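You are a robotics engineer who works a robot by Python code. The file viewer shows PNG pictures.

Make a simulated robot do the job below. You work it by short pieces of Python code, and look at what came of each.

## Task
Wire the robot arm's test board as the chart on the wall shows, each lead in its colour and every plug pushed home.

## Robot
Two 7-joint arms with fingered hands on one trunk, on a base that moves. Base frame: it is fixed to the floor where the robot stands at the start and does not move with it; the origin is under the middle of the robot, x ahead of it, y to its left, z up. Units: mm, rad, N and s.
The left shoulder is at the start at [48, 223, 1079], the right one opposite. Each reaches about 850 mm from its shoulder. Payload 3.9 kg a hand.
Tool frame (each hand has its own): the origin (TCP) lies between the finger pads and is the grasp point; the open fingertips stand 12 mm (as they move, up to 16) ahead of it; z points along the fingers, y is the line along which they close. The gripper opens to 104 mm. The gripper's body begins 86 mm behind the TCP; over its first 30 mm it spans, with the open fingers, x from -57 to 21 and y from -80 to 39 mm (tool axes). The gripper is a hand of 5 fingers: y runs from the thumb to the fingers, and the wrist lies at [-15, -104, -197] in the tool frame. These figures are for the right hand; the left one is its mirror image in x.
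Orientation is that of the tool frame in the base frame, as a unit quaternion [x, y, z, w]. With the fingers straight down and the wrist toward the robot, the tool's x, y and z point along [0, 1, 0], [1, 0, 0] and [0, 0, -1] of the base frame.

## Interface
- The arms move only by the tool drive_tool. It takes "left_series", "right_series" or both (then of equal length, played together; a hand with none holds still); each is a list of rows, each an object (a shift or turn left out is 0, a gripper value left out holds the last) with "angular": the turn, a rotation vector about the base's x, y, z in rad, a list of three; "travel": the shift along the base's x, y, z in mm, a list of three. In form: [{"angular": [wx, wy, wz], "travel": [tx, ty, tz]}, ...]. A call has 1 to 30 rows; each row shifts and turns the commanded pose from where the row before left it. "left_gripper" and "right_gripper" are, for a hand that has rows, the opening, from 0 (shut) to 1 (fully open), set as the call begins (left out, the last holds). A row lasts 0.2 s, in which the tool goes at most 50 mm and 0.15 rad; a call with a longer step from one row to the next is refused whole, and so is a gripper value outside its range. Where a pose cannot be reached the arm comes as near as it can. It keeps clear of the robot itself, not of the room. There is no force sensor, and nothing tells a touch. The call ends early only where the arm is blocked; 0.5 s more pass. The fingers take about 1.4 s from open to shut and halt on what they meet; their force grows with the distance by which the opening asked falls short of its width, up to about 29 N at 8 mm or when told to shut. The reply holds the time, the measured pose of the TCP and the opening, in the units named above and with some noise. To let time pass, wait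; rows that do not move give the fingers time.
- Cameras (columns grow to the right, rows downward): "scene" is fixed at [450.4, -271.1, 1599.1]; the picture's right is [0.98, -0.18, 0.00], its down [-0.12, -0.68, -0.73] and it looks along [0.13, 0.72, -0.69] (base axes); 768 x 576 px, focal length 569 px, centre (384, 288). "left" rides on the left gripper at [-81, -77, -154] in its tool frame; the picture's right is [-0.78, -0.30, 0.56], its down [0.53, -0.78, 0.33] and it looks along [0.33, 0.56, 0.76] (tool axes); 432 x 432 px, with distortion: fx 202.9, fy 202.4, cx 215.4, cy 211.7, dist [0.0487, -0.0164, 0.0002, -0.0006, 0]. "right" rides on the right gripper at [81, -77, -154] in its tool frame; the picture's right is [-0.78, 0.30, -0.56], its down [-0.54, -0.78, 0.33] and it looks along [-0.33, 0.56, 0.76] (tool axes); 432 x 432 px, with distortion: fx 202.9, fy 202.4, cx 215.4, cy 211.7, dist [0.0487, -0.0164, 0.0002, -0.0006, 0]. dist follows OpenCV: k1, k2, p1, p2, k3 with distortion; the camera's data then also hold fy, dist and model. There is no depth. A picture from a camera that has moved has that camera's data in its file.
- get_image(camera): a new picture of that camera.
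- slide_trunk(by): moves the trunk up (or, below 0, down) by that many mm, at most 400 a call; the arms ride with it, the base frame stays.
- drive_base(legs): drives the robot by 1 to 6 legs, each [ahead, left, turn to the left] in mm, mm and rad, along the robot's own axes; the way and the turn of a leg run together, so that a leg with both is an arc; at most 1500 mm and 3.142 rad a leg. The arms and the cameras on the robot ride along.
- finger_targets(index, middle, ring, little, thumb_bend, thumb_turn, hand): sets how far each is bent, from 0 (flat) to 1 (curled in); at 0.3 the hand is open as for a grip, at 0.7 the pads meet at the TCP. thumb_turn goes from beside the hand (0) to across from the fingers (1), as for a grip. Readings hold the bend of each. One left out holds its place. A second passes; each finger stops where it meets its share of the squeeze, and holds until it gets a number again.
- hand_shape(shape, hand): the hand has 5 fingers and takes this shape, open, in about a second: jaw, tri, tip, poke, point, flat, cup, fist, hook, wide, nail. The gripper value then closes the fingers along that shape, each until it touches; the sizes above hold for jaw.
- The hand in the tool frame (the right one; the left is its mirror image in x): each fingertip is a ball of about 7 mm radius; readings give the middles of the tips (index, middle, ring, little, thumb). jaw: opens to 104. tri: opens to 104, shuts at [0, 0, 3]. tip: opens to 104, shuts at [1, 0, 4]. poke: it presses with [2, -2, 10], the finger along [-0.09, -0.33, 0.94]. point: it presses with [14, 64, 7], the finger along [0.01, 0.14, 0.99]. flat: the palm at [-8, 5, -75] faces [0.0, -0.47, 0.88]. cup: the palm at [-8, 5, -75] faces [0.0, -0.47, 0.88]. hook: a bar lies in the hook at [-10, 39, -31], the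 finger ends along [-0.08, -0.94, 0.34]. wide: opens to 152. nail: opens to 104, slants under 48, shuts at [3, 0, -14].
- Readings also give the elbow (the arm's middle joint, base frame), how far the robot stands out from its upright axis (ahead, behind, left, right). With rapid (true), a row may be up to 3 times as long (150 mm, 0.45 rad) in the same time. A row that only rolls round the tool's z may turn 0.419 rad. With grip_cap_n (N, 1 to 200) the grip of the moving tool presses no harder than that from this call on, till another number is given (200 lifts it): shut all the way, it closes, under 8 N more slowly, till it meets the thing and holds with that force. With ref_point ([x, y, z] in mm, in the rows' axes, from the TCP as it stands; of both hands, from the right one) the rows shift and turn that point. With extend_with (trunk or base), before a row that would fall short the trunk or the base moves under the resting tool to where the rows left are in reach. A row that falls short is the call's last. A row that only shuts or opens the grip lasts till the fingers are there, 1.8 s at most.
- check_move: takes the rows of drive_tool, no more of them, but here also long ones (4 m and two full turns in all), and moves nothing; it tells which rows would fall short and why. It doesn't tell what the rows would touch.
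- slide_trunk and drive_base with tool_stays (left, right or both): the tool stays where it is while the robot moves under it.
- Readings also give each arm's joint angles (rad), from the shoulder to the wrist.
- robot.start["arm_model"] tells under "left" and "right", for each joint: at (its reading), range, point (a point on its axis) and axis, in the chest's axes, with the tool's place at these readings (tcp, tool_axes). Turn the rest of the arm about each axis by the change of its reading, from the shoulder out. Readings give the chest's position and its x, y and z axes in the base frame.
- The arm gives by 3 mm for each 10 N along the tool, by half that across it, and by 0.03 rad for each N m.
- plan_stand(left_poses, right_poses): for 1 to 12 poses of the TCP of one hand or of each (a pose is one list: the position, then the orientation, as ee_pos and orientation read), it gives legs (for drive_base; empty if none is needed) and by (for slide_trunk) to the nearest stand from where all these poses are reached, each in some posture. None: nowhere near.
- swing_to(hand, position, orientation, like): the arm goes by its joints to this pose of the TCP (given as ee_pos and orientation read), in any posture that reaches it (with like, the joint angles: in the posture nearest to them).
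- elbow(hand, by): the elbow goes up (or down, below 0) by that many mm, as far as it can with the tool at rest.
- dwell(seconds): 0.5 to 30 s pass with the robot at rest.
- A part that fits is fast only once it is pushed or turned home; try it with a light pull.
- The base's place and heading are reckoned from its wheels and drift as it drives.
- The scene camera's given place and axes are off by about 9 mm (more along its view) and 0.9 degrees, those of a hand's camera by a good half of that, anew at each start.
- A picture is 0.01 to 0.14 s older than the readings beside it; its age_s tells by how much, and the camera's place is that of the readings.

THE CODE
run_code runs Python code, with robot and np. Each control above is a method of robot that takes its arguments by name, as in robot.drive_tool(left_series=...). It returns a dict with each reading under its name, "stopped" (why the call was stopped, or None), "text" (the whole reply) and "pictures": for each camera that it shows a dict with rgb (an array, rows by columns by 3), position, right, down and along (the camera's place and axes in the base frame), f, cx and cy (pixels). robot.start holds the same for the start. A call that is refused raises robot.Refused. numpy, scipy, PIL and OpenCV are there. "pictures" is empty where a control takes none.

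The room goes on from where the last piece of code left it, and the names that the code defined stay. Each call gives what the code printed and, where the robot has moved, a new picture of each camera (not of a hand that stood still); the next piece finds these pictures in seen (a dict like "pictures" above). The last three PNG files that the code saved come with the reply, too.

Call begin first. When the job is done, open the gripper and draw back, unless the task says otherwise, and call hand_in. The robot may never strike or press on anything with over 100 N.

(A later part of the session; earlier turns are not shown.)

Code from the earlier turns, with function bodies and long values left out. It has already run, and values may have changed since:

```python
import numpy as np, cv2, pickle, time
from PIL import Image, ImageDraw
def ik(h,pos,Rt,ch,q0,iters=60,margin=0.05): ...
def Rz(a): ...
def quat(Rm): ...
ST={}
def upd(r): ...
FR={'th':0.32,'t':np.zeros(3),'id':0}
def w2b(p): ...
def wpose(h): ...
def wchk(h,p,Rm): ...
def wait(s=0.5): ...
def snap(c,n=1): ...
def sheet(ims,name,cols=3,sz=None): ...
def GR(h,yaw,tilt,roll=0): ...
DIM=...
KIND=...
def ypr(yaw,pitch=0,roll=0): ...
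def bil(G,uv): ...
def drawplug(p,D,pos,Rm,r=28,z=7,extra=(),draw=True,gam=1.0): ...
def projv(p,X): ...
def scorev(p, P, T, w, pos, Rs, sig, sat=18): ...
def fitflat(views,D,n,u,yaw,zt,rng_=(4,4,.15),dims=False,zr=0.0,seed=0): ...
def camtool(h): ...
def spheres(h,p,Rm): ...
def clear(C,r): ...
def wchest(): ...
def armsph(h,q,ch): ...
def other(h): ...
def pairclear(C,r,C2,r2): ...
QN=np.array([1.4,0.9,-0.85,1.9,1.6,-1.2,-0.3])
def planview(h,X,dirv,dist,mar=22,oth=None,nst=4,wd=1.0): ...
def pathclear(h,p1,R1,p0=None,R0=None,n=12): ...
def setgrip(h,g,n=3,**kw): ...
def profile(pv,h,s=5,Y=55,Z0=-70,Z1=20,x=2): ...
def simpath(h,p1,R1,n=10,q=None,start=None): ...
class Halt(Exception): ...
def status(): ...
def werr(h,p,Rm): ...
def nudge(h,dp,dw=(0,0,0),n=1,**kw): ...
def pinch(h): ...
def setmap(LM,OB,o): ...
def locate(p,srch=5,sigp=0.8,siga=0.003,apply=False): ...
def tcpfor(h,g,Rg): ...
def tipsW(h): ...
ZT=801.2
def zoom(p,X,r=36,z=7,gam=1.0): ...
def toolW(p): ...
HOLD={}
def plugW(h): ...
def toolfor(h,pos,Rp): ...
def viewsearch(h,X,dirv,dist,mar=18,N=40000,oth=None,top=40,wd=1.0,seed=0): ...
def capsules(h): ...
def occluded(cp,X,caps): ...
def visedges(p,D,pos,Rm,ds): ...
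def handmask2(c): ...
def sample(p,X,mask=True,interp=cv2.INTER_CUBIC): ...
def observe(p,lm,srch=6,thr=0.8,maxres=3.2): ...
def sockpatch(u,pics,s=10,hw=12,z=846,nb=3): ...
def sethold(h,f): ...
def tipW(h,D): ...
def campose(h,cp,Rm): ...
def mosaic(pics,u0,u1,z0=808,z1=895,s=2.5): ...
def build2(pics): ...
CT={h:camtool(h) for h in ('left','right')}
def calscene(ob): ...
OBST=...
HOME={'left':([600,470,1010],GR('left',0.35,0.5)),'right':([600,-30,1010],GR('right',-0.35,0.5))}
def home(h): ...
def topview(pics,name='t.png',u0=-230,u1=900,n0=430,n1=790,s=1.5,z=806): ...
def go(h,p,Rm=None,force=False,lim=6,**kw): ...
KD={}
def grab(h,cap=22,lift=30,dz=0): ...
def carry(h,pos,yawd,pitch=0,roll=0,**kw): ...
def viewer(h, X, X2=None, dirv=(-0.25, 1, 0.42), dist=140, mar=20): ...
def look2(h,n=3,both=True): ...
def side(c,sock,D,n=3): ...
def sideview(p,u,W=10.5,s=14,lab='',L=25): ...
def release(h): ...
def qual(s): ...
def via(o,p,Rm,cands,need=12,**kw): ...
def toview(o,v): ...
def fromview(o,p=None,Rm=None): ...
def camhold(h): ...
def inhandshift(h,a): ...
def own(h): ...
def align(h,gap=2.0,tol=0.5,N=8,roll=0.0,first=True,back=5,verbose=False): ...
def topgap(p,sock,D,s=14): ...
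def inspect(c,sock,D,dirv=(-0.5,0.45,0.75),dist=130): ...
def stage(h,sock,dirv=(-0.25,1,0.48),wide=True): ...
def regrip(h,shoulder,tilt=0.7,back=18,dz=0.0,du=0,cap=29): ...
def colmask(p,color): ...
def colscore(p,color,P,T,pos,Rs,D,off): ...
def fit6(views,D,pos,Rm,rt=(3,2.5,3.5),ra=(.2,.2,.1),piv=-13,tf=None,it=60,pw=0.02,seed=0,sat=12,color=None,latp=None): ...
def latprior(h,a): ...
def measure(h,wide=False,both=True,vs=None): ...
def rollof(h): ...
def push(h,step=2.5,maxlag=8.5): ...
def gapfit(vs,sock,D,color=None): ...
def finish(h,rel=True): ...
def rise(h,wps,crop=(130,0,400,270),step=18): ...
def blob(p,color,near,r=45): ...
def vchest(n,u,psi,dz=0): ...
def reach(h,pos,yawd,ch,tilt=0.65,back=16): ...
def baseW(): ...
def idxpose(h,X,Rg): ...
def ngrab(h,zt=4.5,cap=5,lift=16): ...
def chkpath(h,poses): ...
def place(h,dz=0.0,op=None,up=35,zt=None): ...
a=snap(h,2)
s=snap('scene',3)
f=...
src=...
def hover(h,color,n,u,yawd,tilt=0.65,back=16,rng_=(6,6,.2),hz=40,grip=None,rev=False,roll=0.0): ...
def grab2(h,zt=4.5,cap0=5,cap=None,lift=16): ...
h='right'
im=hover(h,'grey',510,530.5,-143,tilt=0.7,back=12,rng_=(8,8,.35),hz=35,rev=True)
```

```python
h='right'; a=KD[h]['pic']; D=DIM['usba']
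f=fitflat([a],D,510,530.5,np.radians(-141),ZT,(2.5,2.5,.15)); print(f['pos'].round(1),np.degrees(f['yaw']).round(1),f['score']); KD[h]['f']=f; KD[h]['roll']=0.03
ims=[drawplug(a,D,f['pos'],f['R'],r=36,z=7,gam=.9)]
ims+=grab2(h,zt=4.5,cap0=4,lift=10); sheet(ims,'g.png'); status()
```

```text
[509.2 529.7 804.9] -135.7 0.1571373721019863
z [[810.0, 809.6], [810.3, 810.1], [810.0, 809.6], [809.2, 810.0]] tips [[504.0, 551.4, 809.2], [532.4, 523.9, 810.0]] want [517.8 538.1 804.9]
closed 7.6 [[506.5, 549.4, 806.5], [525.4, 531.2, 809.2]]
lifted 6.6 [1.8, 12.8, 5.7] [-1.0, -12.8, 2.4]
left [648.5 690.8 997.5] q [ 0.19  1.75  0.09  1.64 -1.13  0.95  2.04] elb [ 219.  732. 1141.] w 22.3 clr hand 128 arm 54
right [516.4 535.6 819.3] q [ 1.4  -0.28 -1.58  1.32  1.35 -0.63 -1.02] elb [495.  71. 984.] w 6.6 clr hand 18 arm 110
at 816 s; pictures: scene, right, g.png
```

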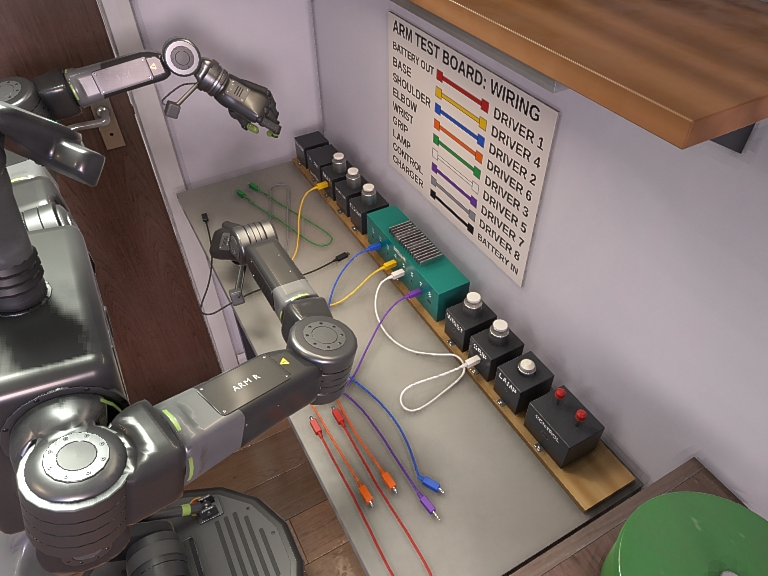

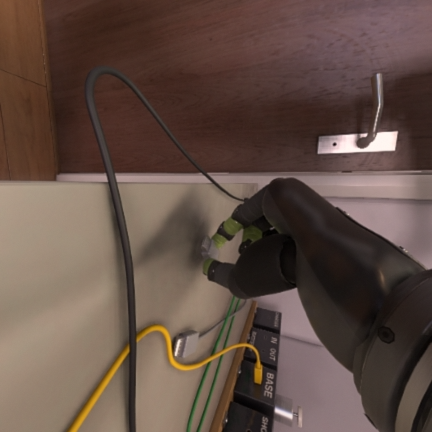

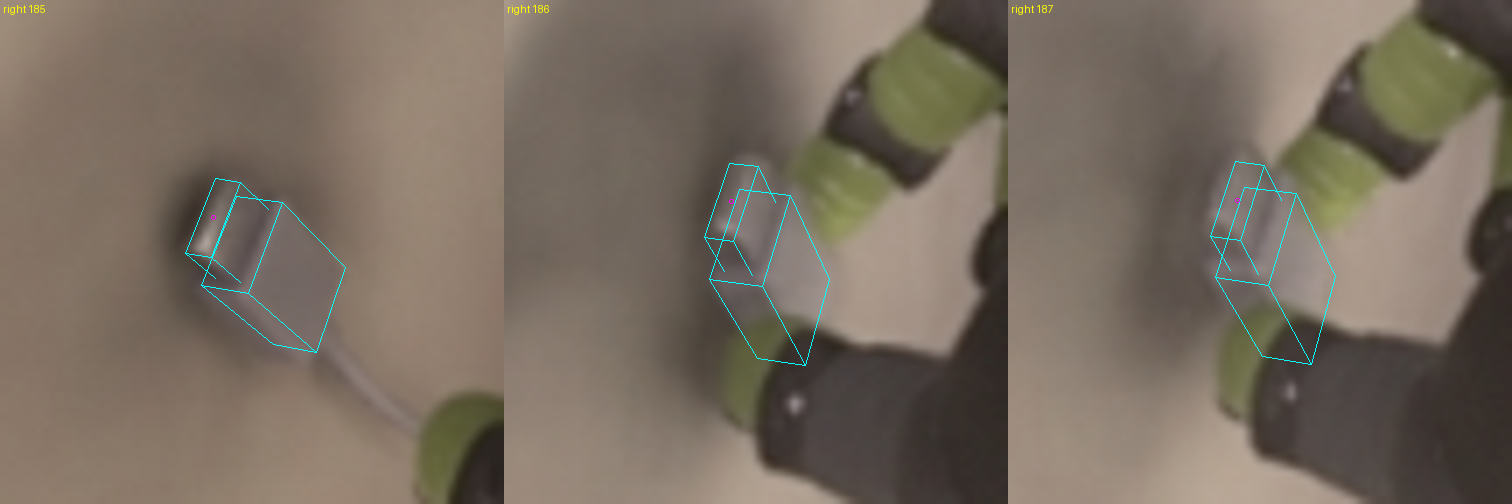

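```python
h='right'
T=toolfor(h,[549,505,812],ypr(np.radians(-124))); print(chkpath(h,[T]))
carry(h,[549,505,812],-124,step=8); ims=[]
for cap in (10,18,29):
    setgrip(h,0.0,4,grip_cap_n=cap); wait(0.5); a=snap(h,2); print(cap,ST[h+'_width'],ST[h+'_fingertips'][0],ST[h+'_fingertips'][4]); ims.append(drawplug(a,KD[h]['D'],*plugW(h),r=30,z=7,gam=.9,draw=False))
sheet(ims,'g.png',4); status()
```

```text
every row is in reach
10 4.6 [1.8, 12.8, 5.7] [-1.2, -14.7, 3.7]
18 5.5 [0.2, 11.9, 5.2] [-0.7, -13.4, 4.0]
29 5.1 [3.8, 11.9, 5.0] [-3.1, -11.7, 3.2]
left [648.5 690.8 997.4] q [ 0.19  1.75  0.09  1.64 -1.13  0.95  2.04] elb [ 224.  734. 1132.] w 22.3 clr hand 128 arm 54
right [552.8 514.8 816.6] q [ 1.37 -0.25 -1.47  1.14  1.77 -0.8  -1.66] elb [496.  64. 977.] w 5.1 clr hand 16 arm 100
at 822 s; pictures: scene, right, g.png
```

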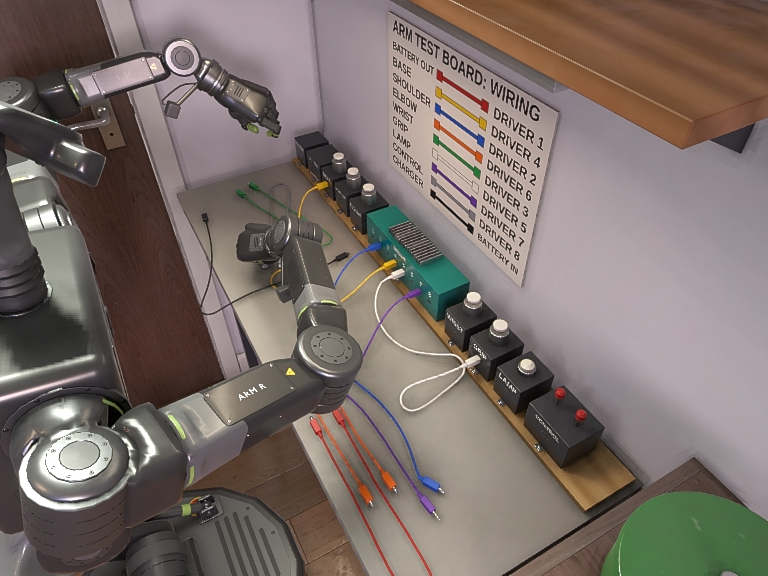

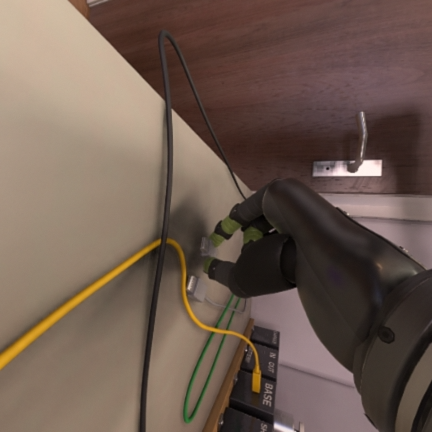

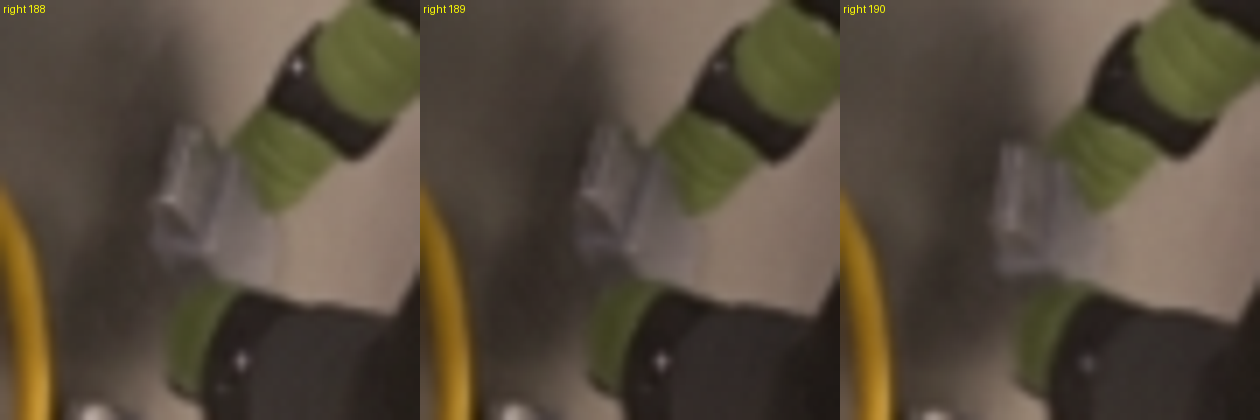

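```python
h='right'
setgrip(h,0.0,3,grip_cap_n=6); place(h,dz=-0.3,op=0.22,up=45)
go(h,tcpfor(h,[590,300,980],GR(h,0.4,0.5)),GR(h,0.4,0.5)); go(h,*HOME[h])
h='left'; P=np.array([660,560,1000.]); Rg=GR(h,np.radians(10),0.6)
q,e=ik(h,P,Rg,wchest(),QN); print(q,e); C,r,_,_=armsph(h,q,wchest()); print(clear(C,r).round())
q0=np.array(ST['left_joint angles']); out=[]
for t in np.linspace(0,1,11):
    C,r,p,_=armsph(h,q0+(q-q0)*t,wchest()); c=clear(C,r); out.append((p.round().tolist(),round(c[:-4].min()),round(c[-4:].min())))
print(out); status()
```

```text
down [[545.9, 523.1, 809.4], [568.0, 508.1, 809.4]] [549.8 505.3 806.4]
[ 1.201  1.386 -0.688  1.792  1.875 -1.168 -1.231] 3.7724493776993916e-05
[139. 152. 171. 165. 166. 178. 166. 188. 188. 190. 203. 182. 152. 260. 241. 259.  54.  97. 161. 224.]
[([648.0, 689.0, 1002.0], 128, 57), ([682.0, 649.0, 1049.0], 127, 52), ([708.0, 636.0, 1106.0], 127, 49), ([724.0, 651.0, 1156.0], 96, 47), ([735.0, 683.0, 1180.0], 78, 46), ([741.0, 715.0, 1174.0], 82, 46), ([743.0, 731.0, 1142.0], 106, 47), ([739.0, 720.0, 1095.0], 117, 48), ([726.0, 683.0, 1049.0], 130, 50), ([700.0, 625.0, 1015.0], 119, 52), ([660.0, 560.0, 1000.0], 139, 54)]
left [648.3 690.2 998.6] q [ 0.19  1.75  0.09  1.63 -1.12  0.96  2.03] elb [ 223.  734. 1133.] w 22.3 clr hand 128 arm 57
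right [ 599.2  -29.8 1010.3] q [ 2.13  1.24 -1.61  2.22  1.6  -1.02 -0.33] elb [ 310. -342. 1124.] w 23.8 clr hand 178 arm 233
at 833 s; pictures: scene, right
```

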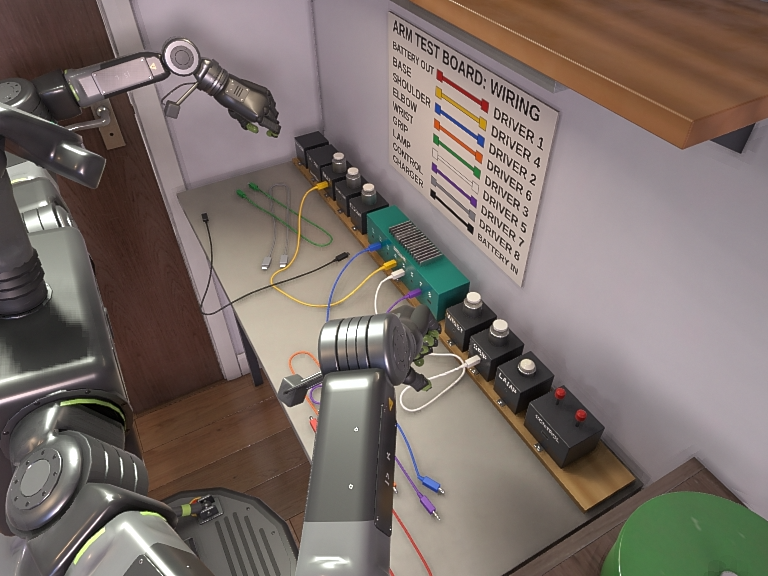

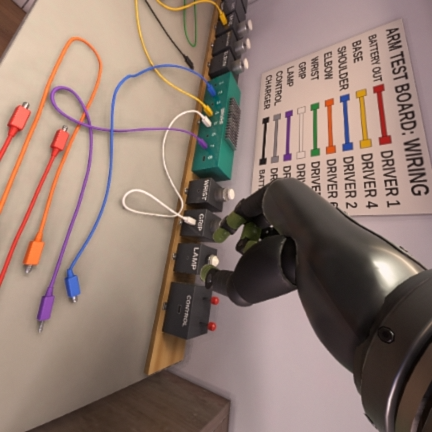

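```python
def swing(h,P,Rg,q0=None,need=40):
    q,e=ik(h,np.array(P,float),Rg,wchest(),QN if q0 is None else q0); qa=np.array(ST[h+'_joint angles']); C2,r2=armsph(other(h),ST[other(h)+'_joint angles'],wchest())[:2]; m=[]
    for t in np.linspace(0,1,15):
        C,r,p,_=armsph(h,qa+(q-qa)*t,wchest()); c=clear(C,r); m.append((c[:-4].min(),c[-4:].min(),pairclear(C,r,C2,r2).min()))
    m=np.min(m,0); print('swing',q.round(2),e,m.round())
    if e>0.01 or m.min()<need: raise Halt('swing')
    r=upd(robot.swing_to(hand=h,position=[float(v) for v in w2b(P)],orientation=quat(Rz(FR['th'])@Rg),like=[float(v) for v in q])); return r
h='left'
go(h,[610,680,1000]); swing(h,[630,550,1000],GR(h,np.radians(10),0.6)); status()
im=hover(h,'black',715.4,455,10,tilt=0.7,back=12,hz=35,grip=0.22,rng_=(5,5,.2)); sheet([im],'g.png'); status()
```

```text
swing [ 1.15  1.49 -0.68  1.91  1.93 -1.09 -1.2 ] 3.677966303568834e-05 [ 30.  48. 454.]
Traceback (most recent call last):
  File "code115", line 9, in <module>
    go(h,[610,680,1000]); swing(h,[630,550,1000],GR(h,np.radians(10),0.6)); status()
                          ~~~~~^^^^^^^^^^^^^^^^^^^^^^^^^^^^^^^^^^^^^^^^^^^
  File "code115", line 6, in swing
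    if e>0.01 or m.min()<need: raise Halt('swing')
                               ^^^^^^^^^^^^^^^^^^^
Halt: swing
at 834 s; pictures: scene, left
```

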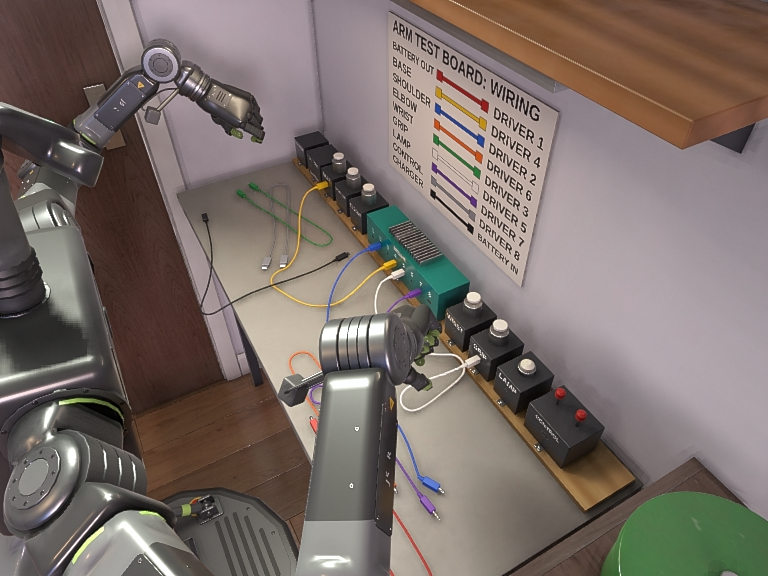

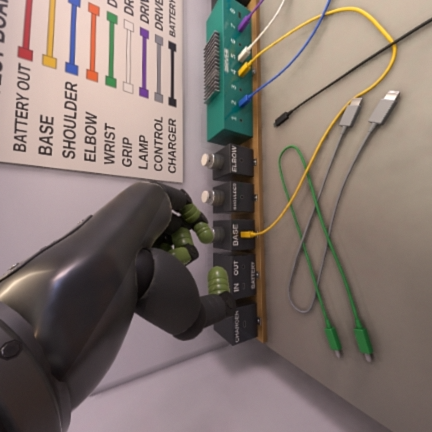

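```python
print(OBST)
h='left'
go(h,[640,540,990]); status()
swing(h,[650,480,1000],GR(h,np.radians(10),0.6)); status()
im=hover(h,'black',715.4,455,10,tilt=0.7,back=12,hz=35,grip=0.22,rng_=(5,5,.2)); sheet([im],'g.png'); status()
```

```text
[([450, -225, 765], [880, 877, 801.2]), ([758, -215, 800], [880, 877, 814]), ([770, -162, 800], [870, 863, 875]), ([770, 182, 800], [860, 460, 888]), ([785, 260, 800], [850, 382, 902]), ([785, -145, 800], [815, 145, 917]), ([785, 500, 800], [815, 682, 917]), ([875, -900, 0], [1000, 1200, 2400]), ([-600, 912, 0], [1000, 1200, 2400]), ([570, -1000, 0], [880, -262, 930]), ([670, -480, 0], [880, -275, 1050]), ([670, -600, 1340], [880, 930, 1480]), ([150, 855, 930], [350, 930, 1100])]
left [641.3 537.6 989.9] q [-0.04  1.96  0.25  2.04 -1.37  0.68  2.63] elb [ 245.  716. 1202.] w 22.3 clr hand 153 arm 107
right [ 601.1  -31.  1008.5] q [ 2.12  1.24 -1.63  2.22  1.6  -1.01 -0.33] elb [ 310. -340. 1126.] w 23.8 clr hand 179 arm 232
swing [ 1.26  1.3  -0.74  1.98  1.7  -1.13 -0.95] 0.0005536944648038967 [ 92.  48. 387.]
left [ 650.3  478.8 1000. ] q [-0.18  1.93  0.51  1.99  2.14 -0.73 -1.11] elb [ 270.  713. 1167.] w 22.3 clr hand 159 arm 86
right [ 601.2  -30.3 1009.5] q [ 2.36  1.23 -1.78  2.22  1.68 -1.   -0.34] elb [ 310. -340. 1125.] w 23.8 clr hand 180 arm 234
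seen [714.7 455.3 804.4] 10.3 score 0.41
left [715.8 454.3 834.4] q [-0.87  2.14  0.55  1.87  1.96 -0.08 -1.19] elb [ 373.  679. 1157.] w 22.3 clr hand 33 arm 115
right [ 601.5  -30.5 1009.3] q [ 2.3   1.24 -1.81  2.22  1.63 -0.96 -0.33] elb [ 308. -337. 1142.] w 23.8 clr hand 178 arm 234
at 844 s; pictures: scene, left, g.png
```

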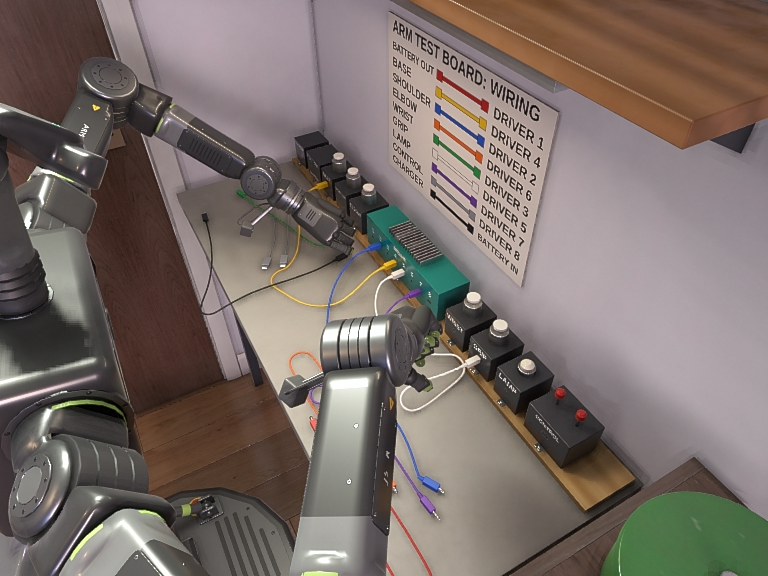

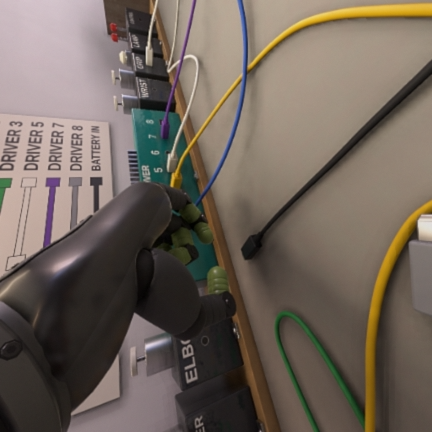

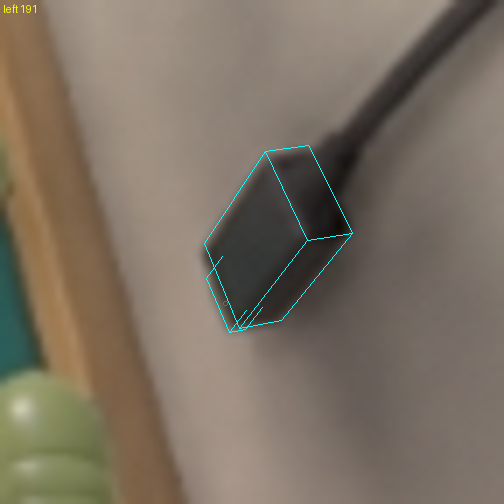

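```python
h='left'
upd(robot.elbow(hand=h,by=-130)); status()
q=ST['left_joint angles']
if q[5]<0:
    ims=grab2(h,zt=4.5,cap0=5,cap=15,lift=24); sheet(ims,'g.png'); status()
```

```text
left [715.8 454.3 836.4] q [-1.13  1.99  0.95  1.87  1.59 -0.29 -0.96] elb [ 353.  703. 1106.] w 22.3 clr hand 36 arm 84
right [ 602.2  -28.5 1010.8] q [ 2.31  1.24 -1.81  2.22  1.64 -0.96 -0.33] elb [ 304. -336. 1141.] w 23.8 clr hand 178 arm 235
z [[810.6, 811.9], [808.9, 810.2], [806.6, 807.9], [806.8, 807.5]] tips [[704.7, 434.8, 806.8], [697.8, 472.7, 807.5]] want [702.9 453.2 804.4]
closed 9.3 [[703.9, 442.3, 808.5], [697.2, 465.6, 810.8]]
lifted 0.0 [-5.7, 3.0, -13.8] [-1.8, -5.3, -16.8]
left [713.5 456.1 821.9] q [-0.99  2.18  0.54  1.82  1.49  0.01 -0.73] elb [ 384.  670. 1168.] w 0.0 clr hand 21 arm 129
right [ 600.8  -30.8 1009.9] q [ 2.11  1.24 -1.71  2.22  1.56 -0.95 -0.33] elb [ 306. -338. 1144.] w 23.8 clr hand 179 arm 236
at 855 s; pictures: scene, left, g.png
```

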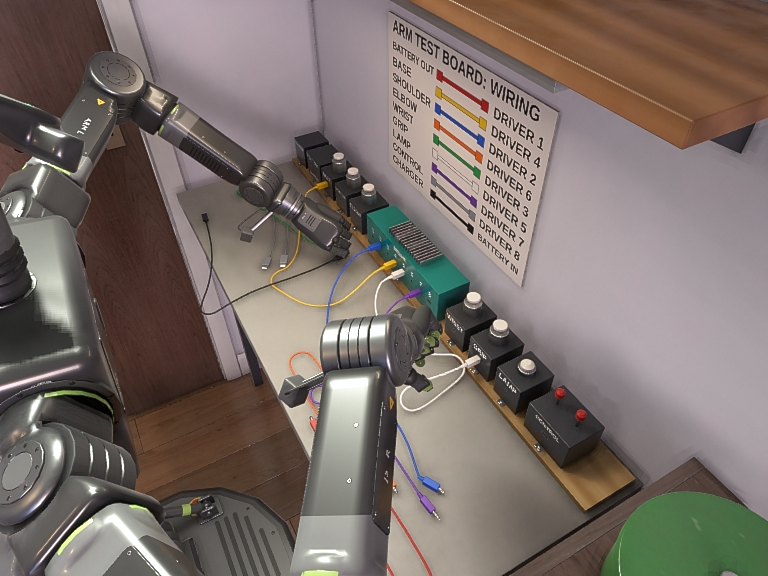

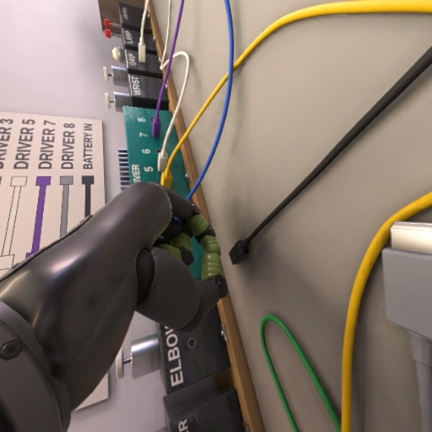

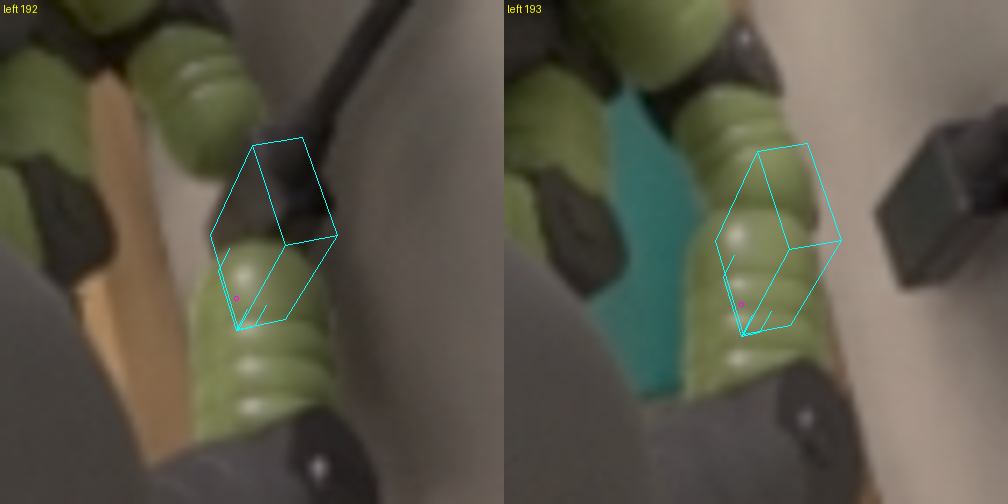

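```python
h='left'; print(ST['chest position'],ST['trunk travel left (down, up)'])
setgrip(h,0.22,5); nudge(h,[-10,0,40],n=3); go(h,[640,520,980],GR(h,np.radians(25),0.6)); status()
try:
    r=swing(h,[620,600,960],GR(h,np.radians(60),0.6),q0=[1.0,1.5,-1.1,2.2,0.6,-1.2,0.5]); print(r['text'][:300])
except Exception as e: print(e)
status()
```

```text
[85.9, 228.4, 1099.4] [-216.0, 176.0]
left [640.3 522.9 979.9] q [-0.08  2.57 -0.24  2.08  0.89  0.27  0.46] elb [ 275.  590. 1347.] w 21.2 clr hand 153 arm 216
right [ 600.6  -30.9 1010. ] q [ 2.1   1.24 -1.64  2.22  1.58 -0.99 -0.33] elb [ 309. -341. 1131.] w 23.8 clr hand 178 arm 233
swing [ 1.21  1.53 -0.91  2.2   1.03 -1.13  0.04] 5.1248723017766413e-05 [145.  46. 418.]
time: 862.6
left_ee_pos: [387.9, 770.8, 960.0]
left_orientation: [0.737, 0.608, 0.228, -0.187]
left_width: 21.2
left_shape: nail
left_bend: [0.71, 0.93, 0.95, 0.97, 0.5, 1.0]
left_fingertips: [[-2.3, 18.0, -13.1], [8.6, -3.8, -47.4], [24.8, -7.4, -55.3], [37.1, -8.3, -61.6], [-1.9, -18.5, -14.9]]
le
left [619.2 601.  960. ] q [ 0.98  1.52 -0.68  2.2   1.02 -1.14  0.04] elb [ 233.  735. 1085.] w 21.2 clr hand 146 arm 48
right [ 600.3  -29.7 1009.6] q [ 2.09  1.24 -1.64  2.22  1.57 -0.98 -0.33] elb [ 308. -340. 1135.] w 23.8 clr hand 179 arm 234
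at 863 s; pictures: scene, left
```

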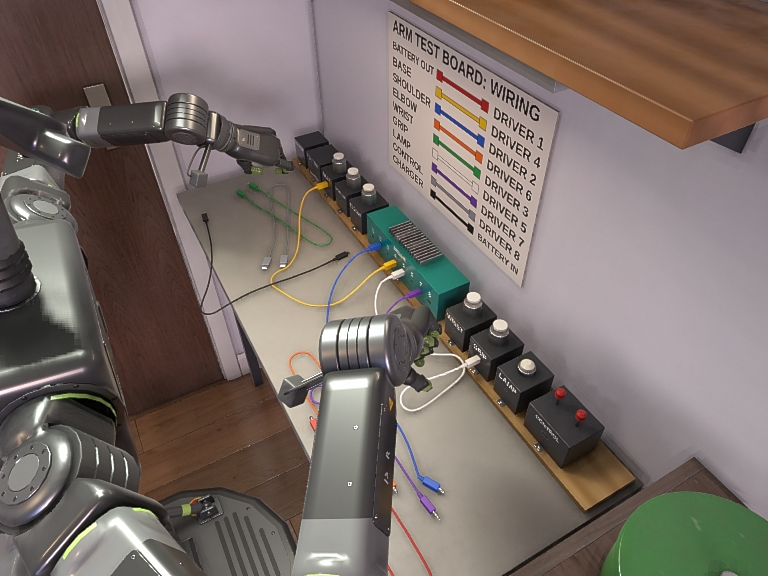

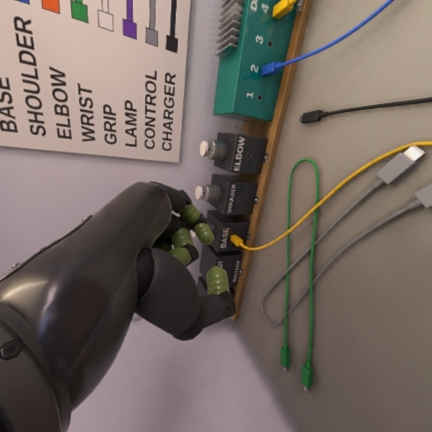

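```python
h='left'
for r in (0.06,-0.06):
    Rg=GR(h,0,0.65,r); t=np.array(ST[h+'_fingertips']); print(r,(Rg@t[0])[2]-(Rg@t[4])[2])
ims=[hover(h,'black',712,455,10,tilt=0.7,back=11,hz=35,grip=0.22,rng_=(7,7,.25),roll=-0.06)]
ims+=grab2(h,zt=3.0,cap0=5,cap=None,lift=14); sheet(ims,'g.png'); status()
```

```text
0.06 -3.8606974948681962
-0.06 0.5166749781312578
seen [715.7 456.8 804.4] 7.3 score 0.41
z [[811.4, 810.8], [810.5, 809.9], [808.3, 807.7], [807.8, 807.6], [808.0, 807.1]] tips [[706.9, 435.9, 808.0], [700.1, 473.1, 807.1]] want [704.7 455.4 804.4]
closed 8.9 [[705.4, 443.6, 807.6], [701.6, 466.9, 808.6]]
lifted 8.3 [-2.9, 10.6, -12.0] [-3.1, -13.6, -15.3]
left [716.  455.3 809. ] q [ 0.82  1.1  -0.81  1.78  1.51 -0.66 -1.27] elb [317. 697. 964.] w 8.3 clr hand 10 arm 91
right [ 600.1  -30.9 1009.1] q [ 2.1   1.24 -1.62  2.22  1.59 -1.   -0.33] elb [ 311. -337. 1126.] w 23.8 clr hand 178 arm 232
at 875 s; pictures: scene, left, g.png
```

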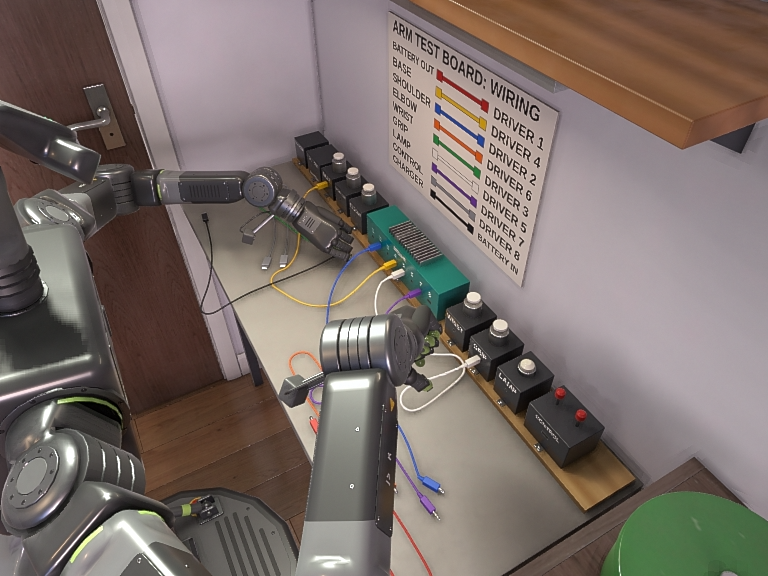

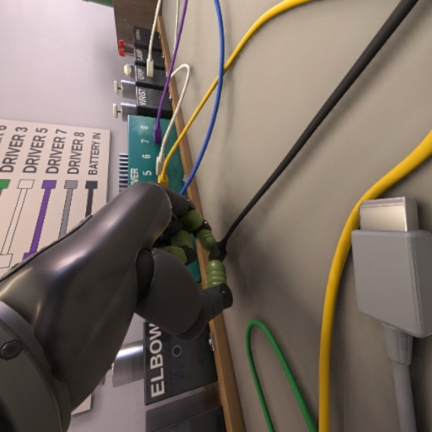

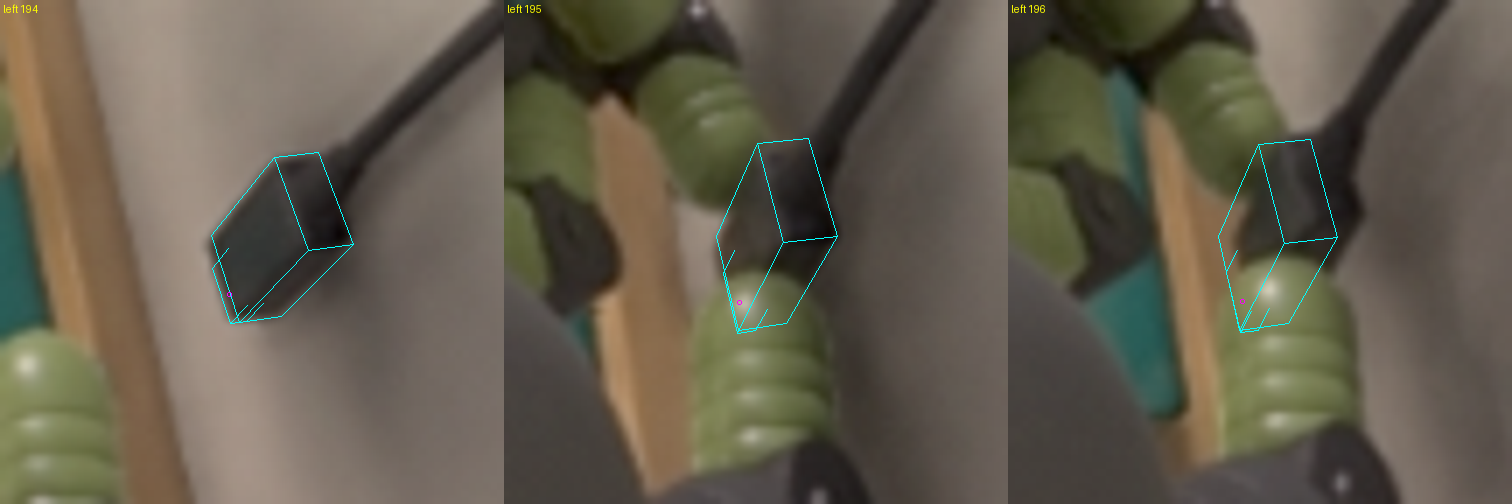

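```python
h='left'
nudge(h,[-5,0,10],n=2); setgrip(h,0.0,3,grip_cap_n=8); print(ST[h+'_width'])
W=[([680,450,870],20,0),([610,570,930],55,0.1),([505,730,930],82,0.1),([500,790,870],88,0.05)]
print(chkpath(h,[toolfor(h,P,ypr(np.radians(y),pt)) for P,y,pt in W])); ims=[]
for P,y,pt in W:
    if ST[h+'_width']<4: print('lost'); break
    carry(h,P,y,pt,step=14); print(ST[h+'_width']); s=snap('scene',1); ims.append(Image.fromarray(s['rgb']).crop((150,130,400,380)).resize((500,500),Image.BICUBIC))
status(); sheet(ims,'a.png',2); wait(0.5); topview([snap('scene',2)],u0=350,u1=900,s=2)
```

```text
8.6
every row is in reach
8.6
8.5
8.5
8.5
left [502.4 790.6 865. ] q [ 0.78  2.   -1.2   2.19  0.25 -0.76  0.92] elb [ 138.  717. 1182.] w 8.5 clr hand 66 arm 90
right [ 600.   -30.5 1010.3] q [ 2.1   1.24 -1.62  2.22  1.58 -1.   -0.33] elb [ 311. -341. 1129.] w 23.8 clr hand 180 arm 235
at 889 s; pictures: scene, left, a.png, t.png
```

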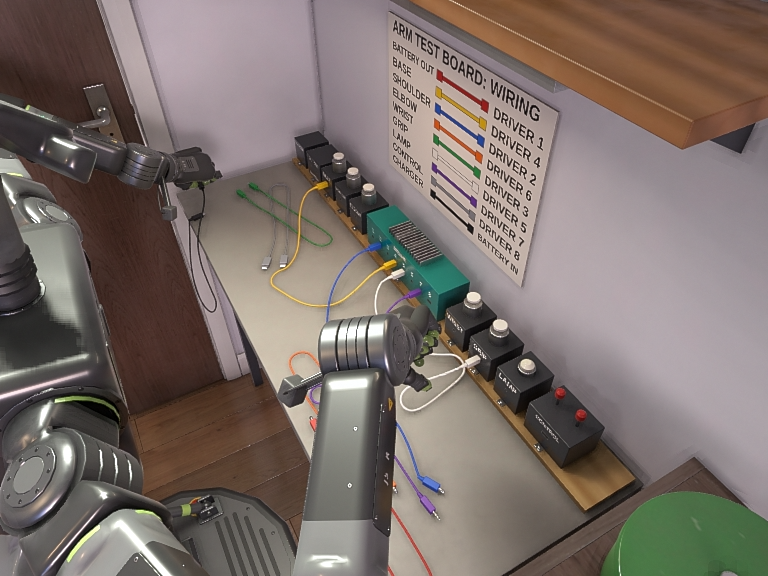

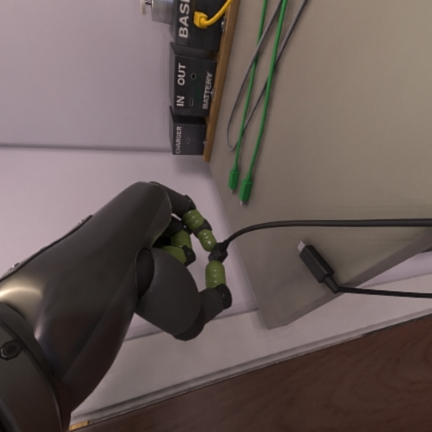

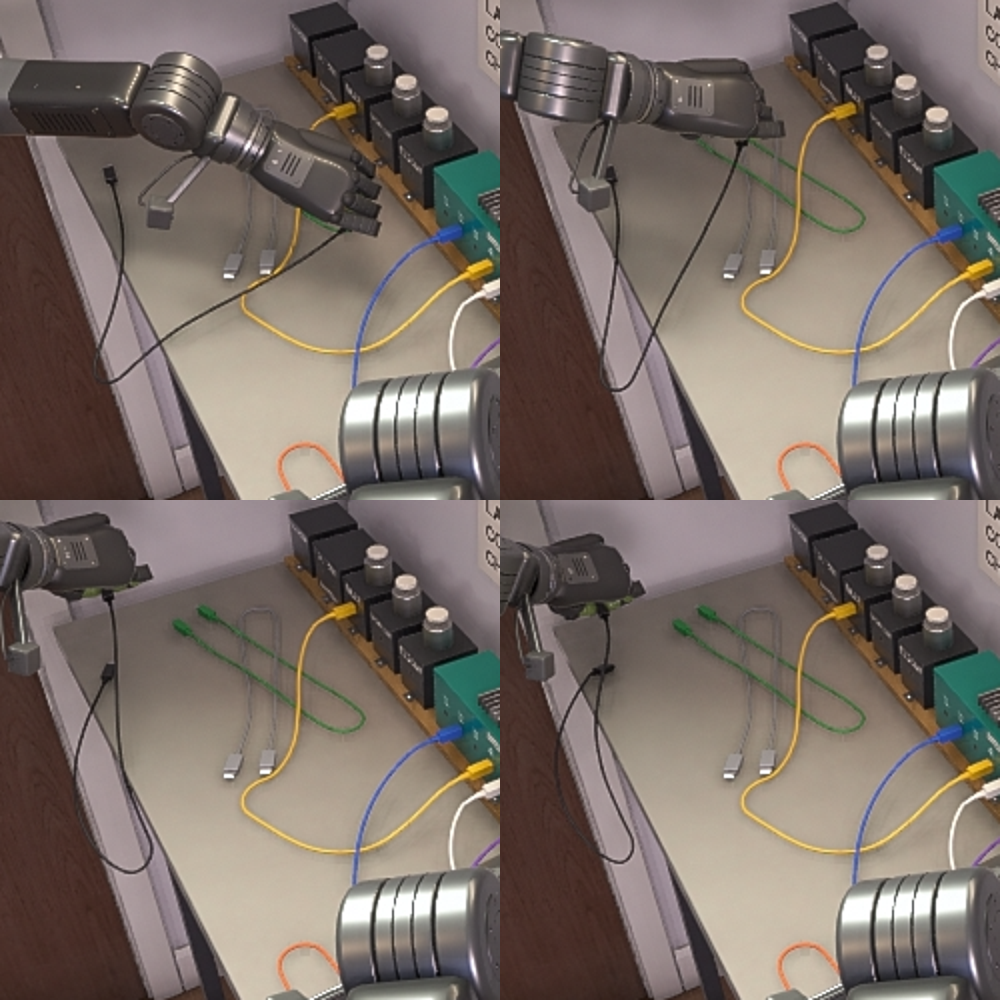

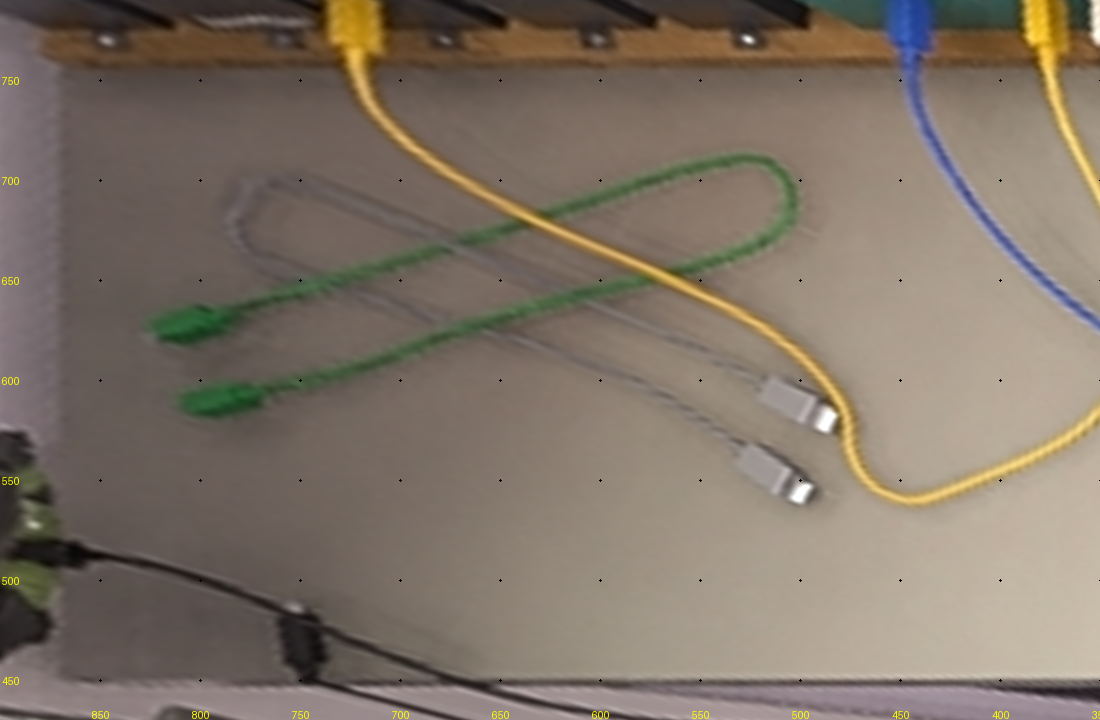

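```python
h='left'
W=[([600,760,900],70,0.0),([680,660,960],45,0.1)]
print(chkpath(h,[toolfor(h,P,ypr(np.radians(y),pt)) for P,y,pt in W])); ims=[]
for P,y,pt in W:
    carry(h,P,y,pt,step=14); print(ST[h+'_width']); s=snap('scene',1); ims.append(Image.fromarray(s['rgb']).crop((150,100,400,350)).resize((750,750),Image.BICUBIC))
status(); sheet(ims,'a.png',2)
```

```text
every row is in reach
8.5
7.0
left [680.  657.6 955.8] q [ 0.1   1.9  -0.18  1.96  1.04 -0.34 -0.11] elb [ 224.  722. 1184.] w 7.0 clr hand 99 arm 87
right [ 600.2  -29.8 1010. ] q [ 2.1   1.24 -1.62  2.22  1.58 -1.   -0.33] elb [ 311. -341. 1129.] w 23.8 clr hand 179 arm 233
at 895 s; pictures: scene, left, a.png
```

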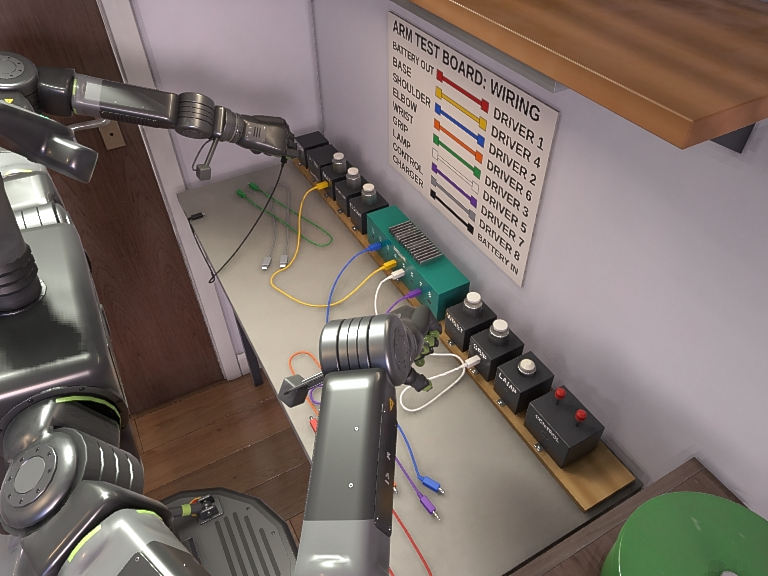

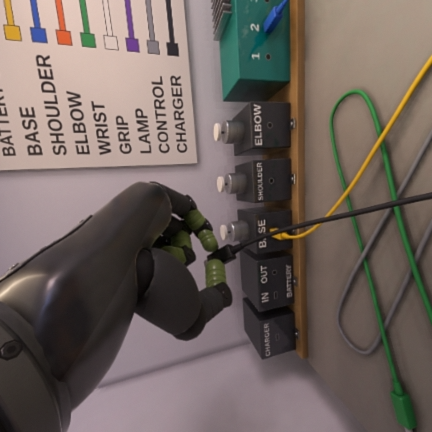

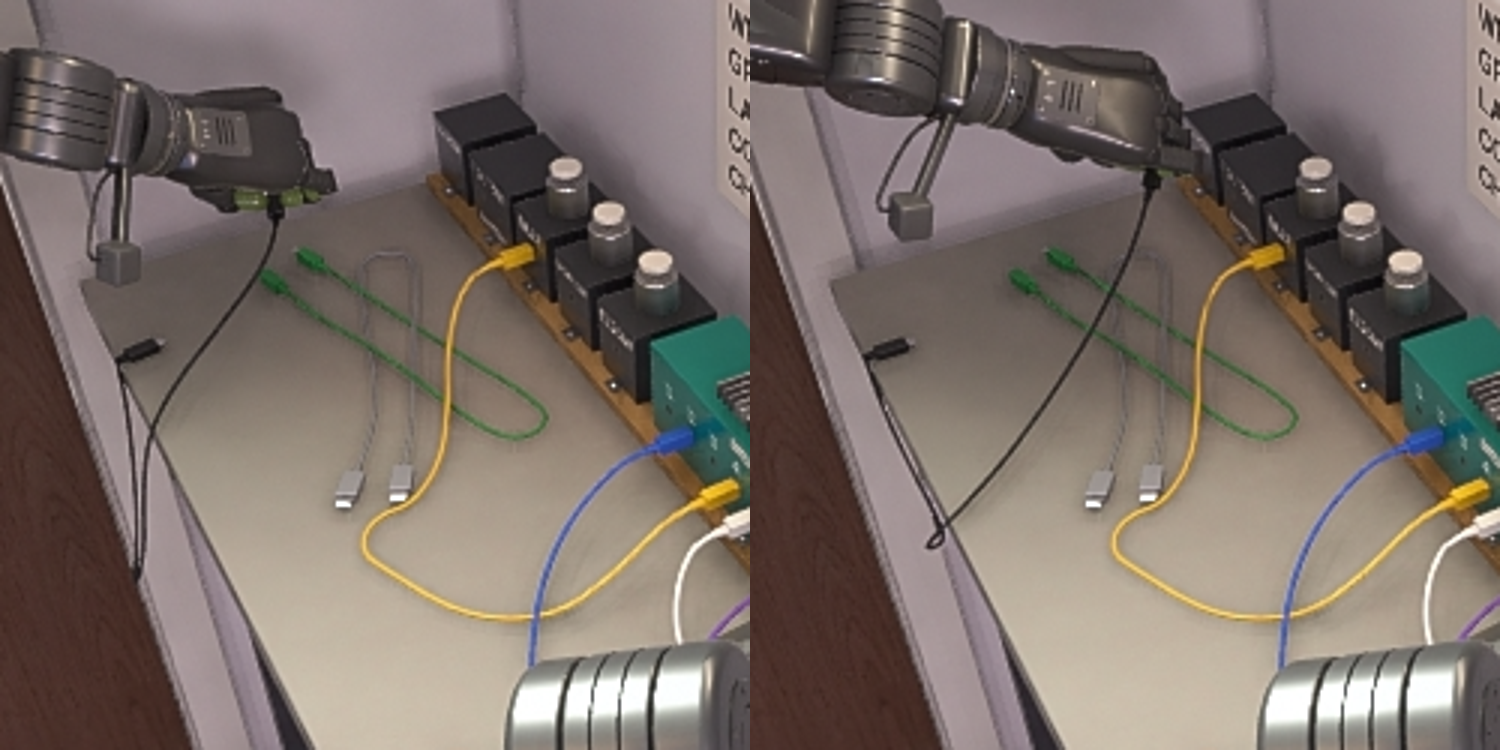

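```python
h='left'; a=snap(h,3); s=snap('scene',3); r=snap('right',2)
print(ST['left_fingertips'],ST['left_width'])
sheet([zoom(a,tipsW(h).mean(0),r=36,z=9,gam=.6),Image.fromarray(s['rgb']).crop((170,200,278,308)).resize((648,648),Image.BICUBIC)],'g.png')
X=np.array([450,620,790.]); best=None
for yw in (0.6,0.9,1.2):
  for tl in (0.6,0.9):
    Rg=GR('right',yw,tl); P=np.array([480,330,900.]); c=CT['right'][0]@Rg.T@(X-(P+Rg@CT['right'][1])); print(yw,tl,(203*c[:2]/c[2]+214).round(),(P+Rg@CT['right'][1]).round(),simpath('right',P,Rg))
```

```text
[[-3.9, 9.7, -13.7], [7.9, -2.9, -54.9], [24.6, -5.8, -62.3], [36.3, -6.7, -67.5], [-3.1, -12.8, -16.0]] 7.0
0.6 0.6 [223. 181.] [391. 176. 982.] {'hand': 99, 'tips': 88, 'arm': 147, 'pair': 208, 'err': 0.0, 'q': array([ 1.815,  0.267, -1.717,  2.121,  1.21 , -0.626, -0.314])}
0.6 0.9 [204. 170.] [377. 166. 931.] {'hand': 95, 'tips': 89, 'arm': 123, 'pair': 221, 'err': 0.0, 'q': array([ 1.669,  0.324, -1.732,  2.277,  0.579, -0.688, -0.072])}
0.9 0.6 [225. 217.] [441. 156. 982.] {'hand': 99, 'tips': 88, 'arm': 142, 'pair': 215, 'err': 0.0, 'q': array([ 1.731,  0.295, -1.642,  1.992,  1.746, -0.664, -1.075])}
0.9 0.9 [199. 205.] [430. 143. 931.] {'hand': 95, 'tips': 89, 'arm': 131, 'pair': 229, 'err': 0.0, 'q': array([ 1.793,  0.376, -1.835,  2.15 ,  1.232, -0.294, -0.801])}
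1.2 0.6 [224. 252.] [494. 152. 982.] {'hand': 99, 'tips': 88, 'arm': 126, 'pair': 219, 'err': 0.0, 'q': array([ 1.636,  0.257, -1.541,  1.825,  2.055, -0.91 , -1.598])}
1.2 0.9 [192. 240.] [488. 136. 931.] {'hand': 95, 'tips': 89, 'arm': 93, 'pair': 237, 'err': 0.0, 'q': array([ 1.523,  0.393, -1.542,  1.967,  1.99 , -0.67 , -1.811])}
at 895 s; pictures: g.png
```

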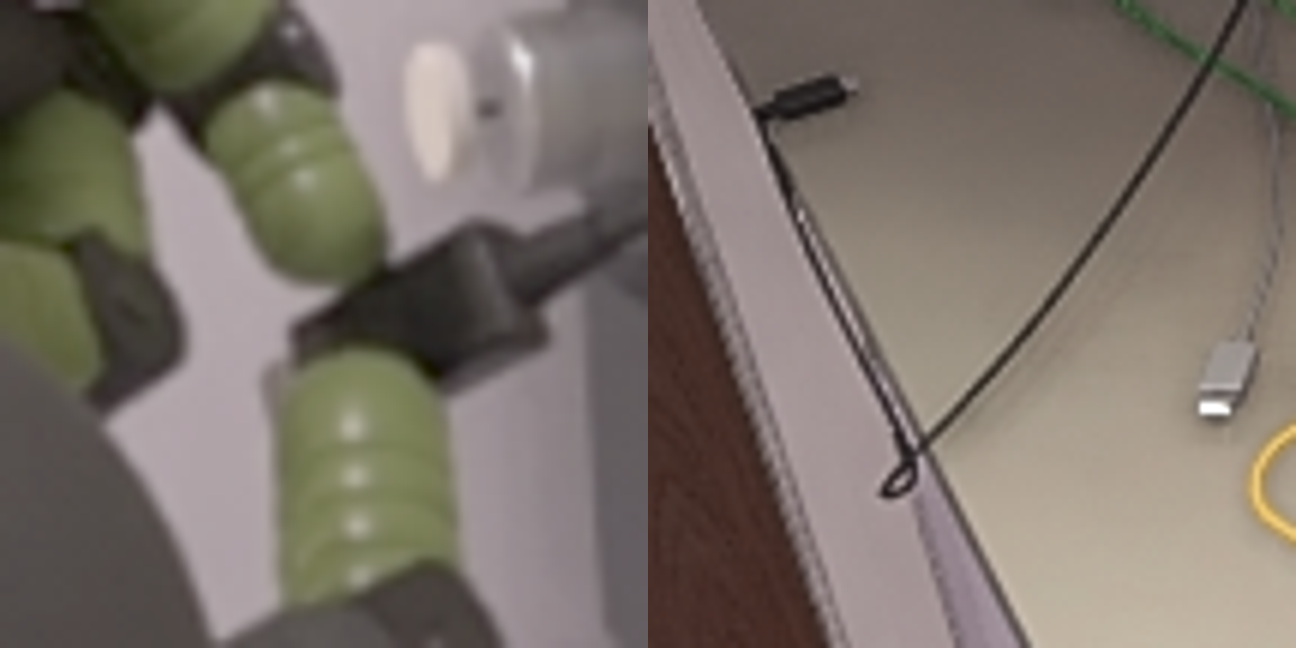

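```python
h='left'
W=[([690,540,925],30,0.1),([670,410,900],15,0.1),([645,290,880],0,0.1)]
print(chkpath(h,[toolfor(h,P,ypr(np.radians(y),pt)) for P,y,pt in W])); ims=[]
for P,y,pt in W:
    carry(h,P,y,pt,step=10); print(ST[h+'_width']); s=snap('scene',1); ims.append(Image.fromarray(s['rgb']).crop((150,130,420,400)).resize((540,540),Image.BICUBIC))
    if ST[h+'_width']<4: print('lost'); break
status(); sheet(ims,'a.png',3); a=snap(h,2); sheet([zoom(a,tipsW(h).mean(0),r=36,z=7,gam=.6)],'g.png')
```

```text
every row is in reach
0.0
lost
left [689.3 539.  918.8] q [-0.42  1.89  0.3   2.06  0.81 -0.31  0.01] elb [ 276.  722. 1166.] w 0.0 clr hand 85 arm 80
right [ 600.4  -30.1 1009.8] q [ 2.1   1.24 -1.62  2.22  1.58 -1.   -0.33] elb [ 311. -341. 1129.] w 23.8 clr hand 179 arm 233
at 898 s; pictures: scene, left, a.png, g.png
```

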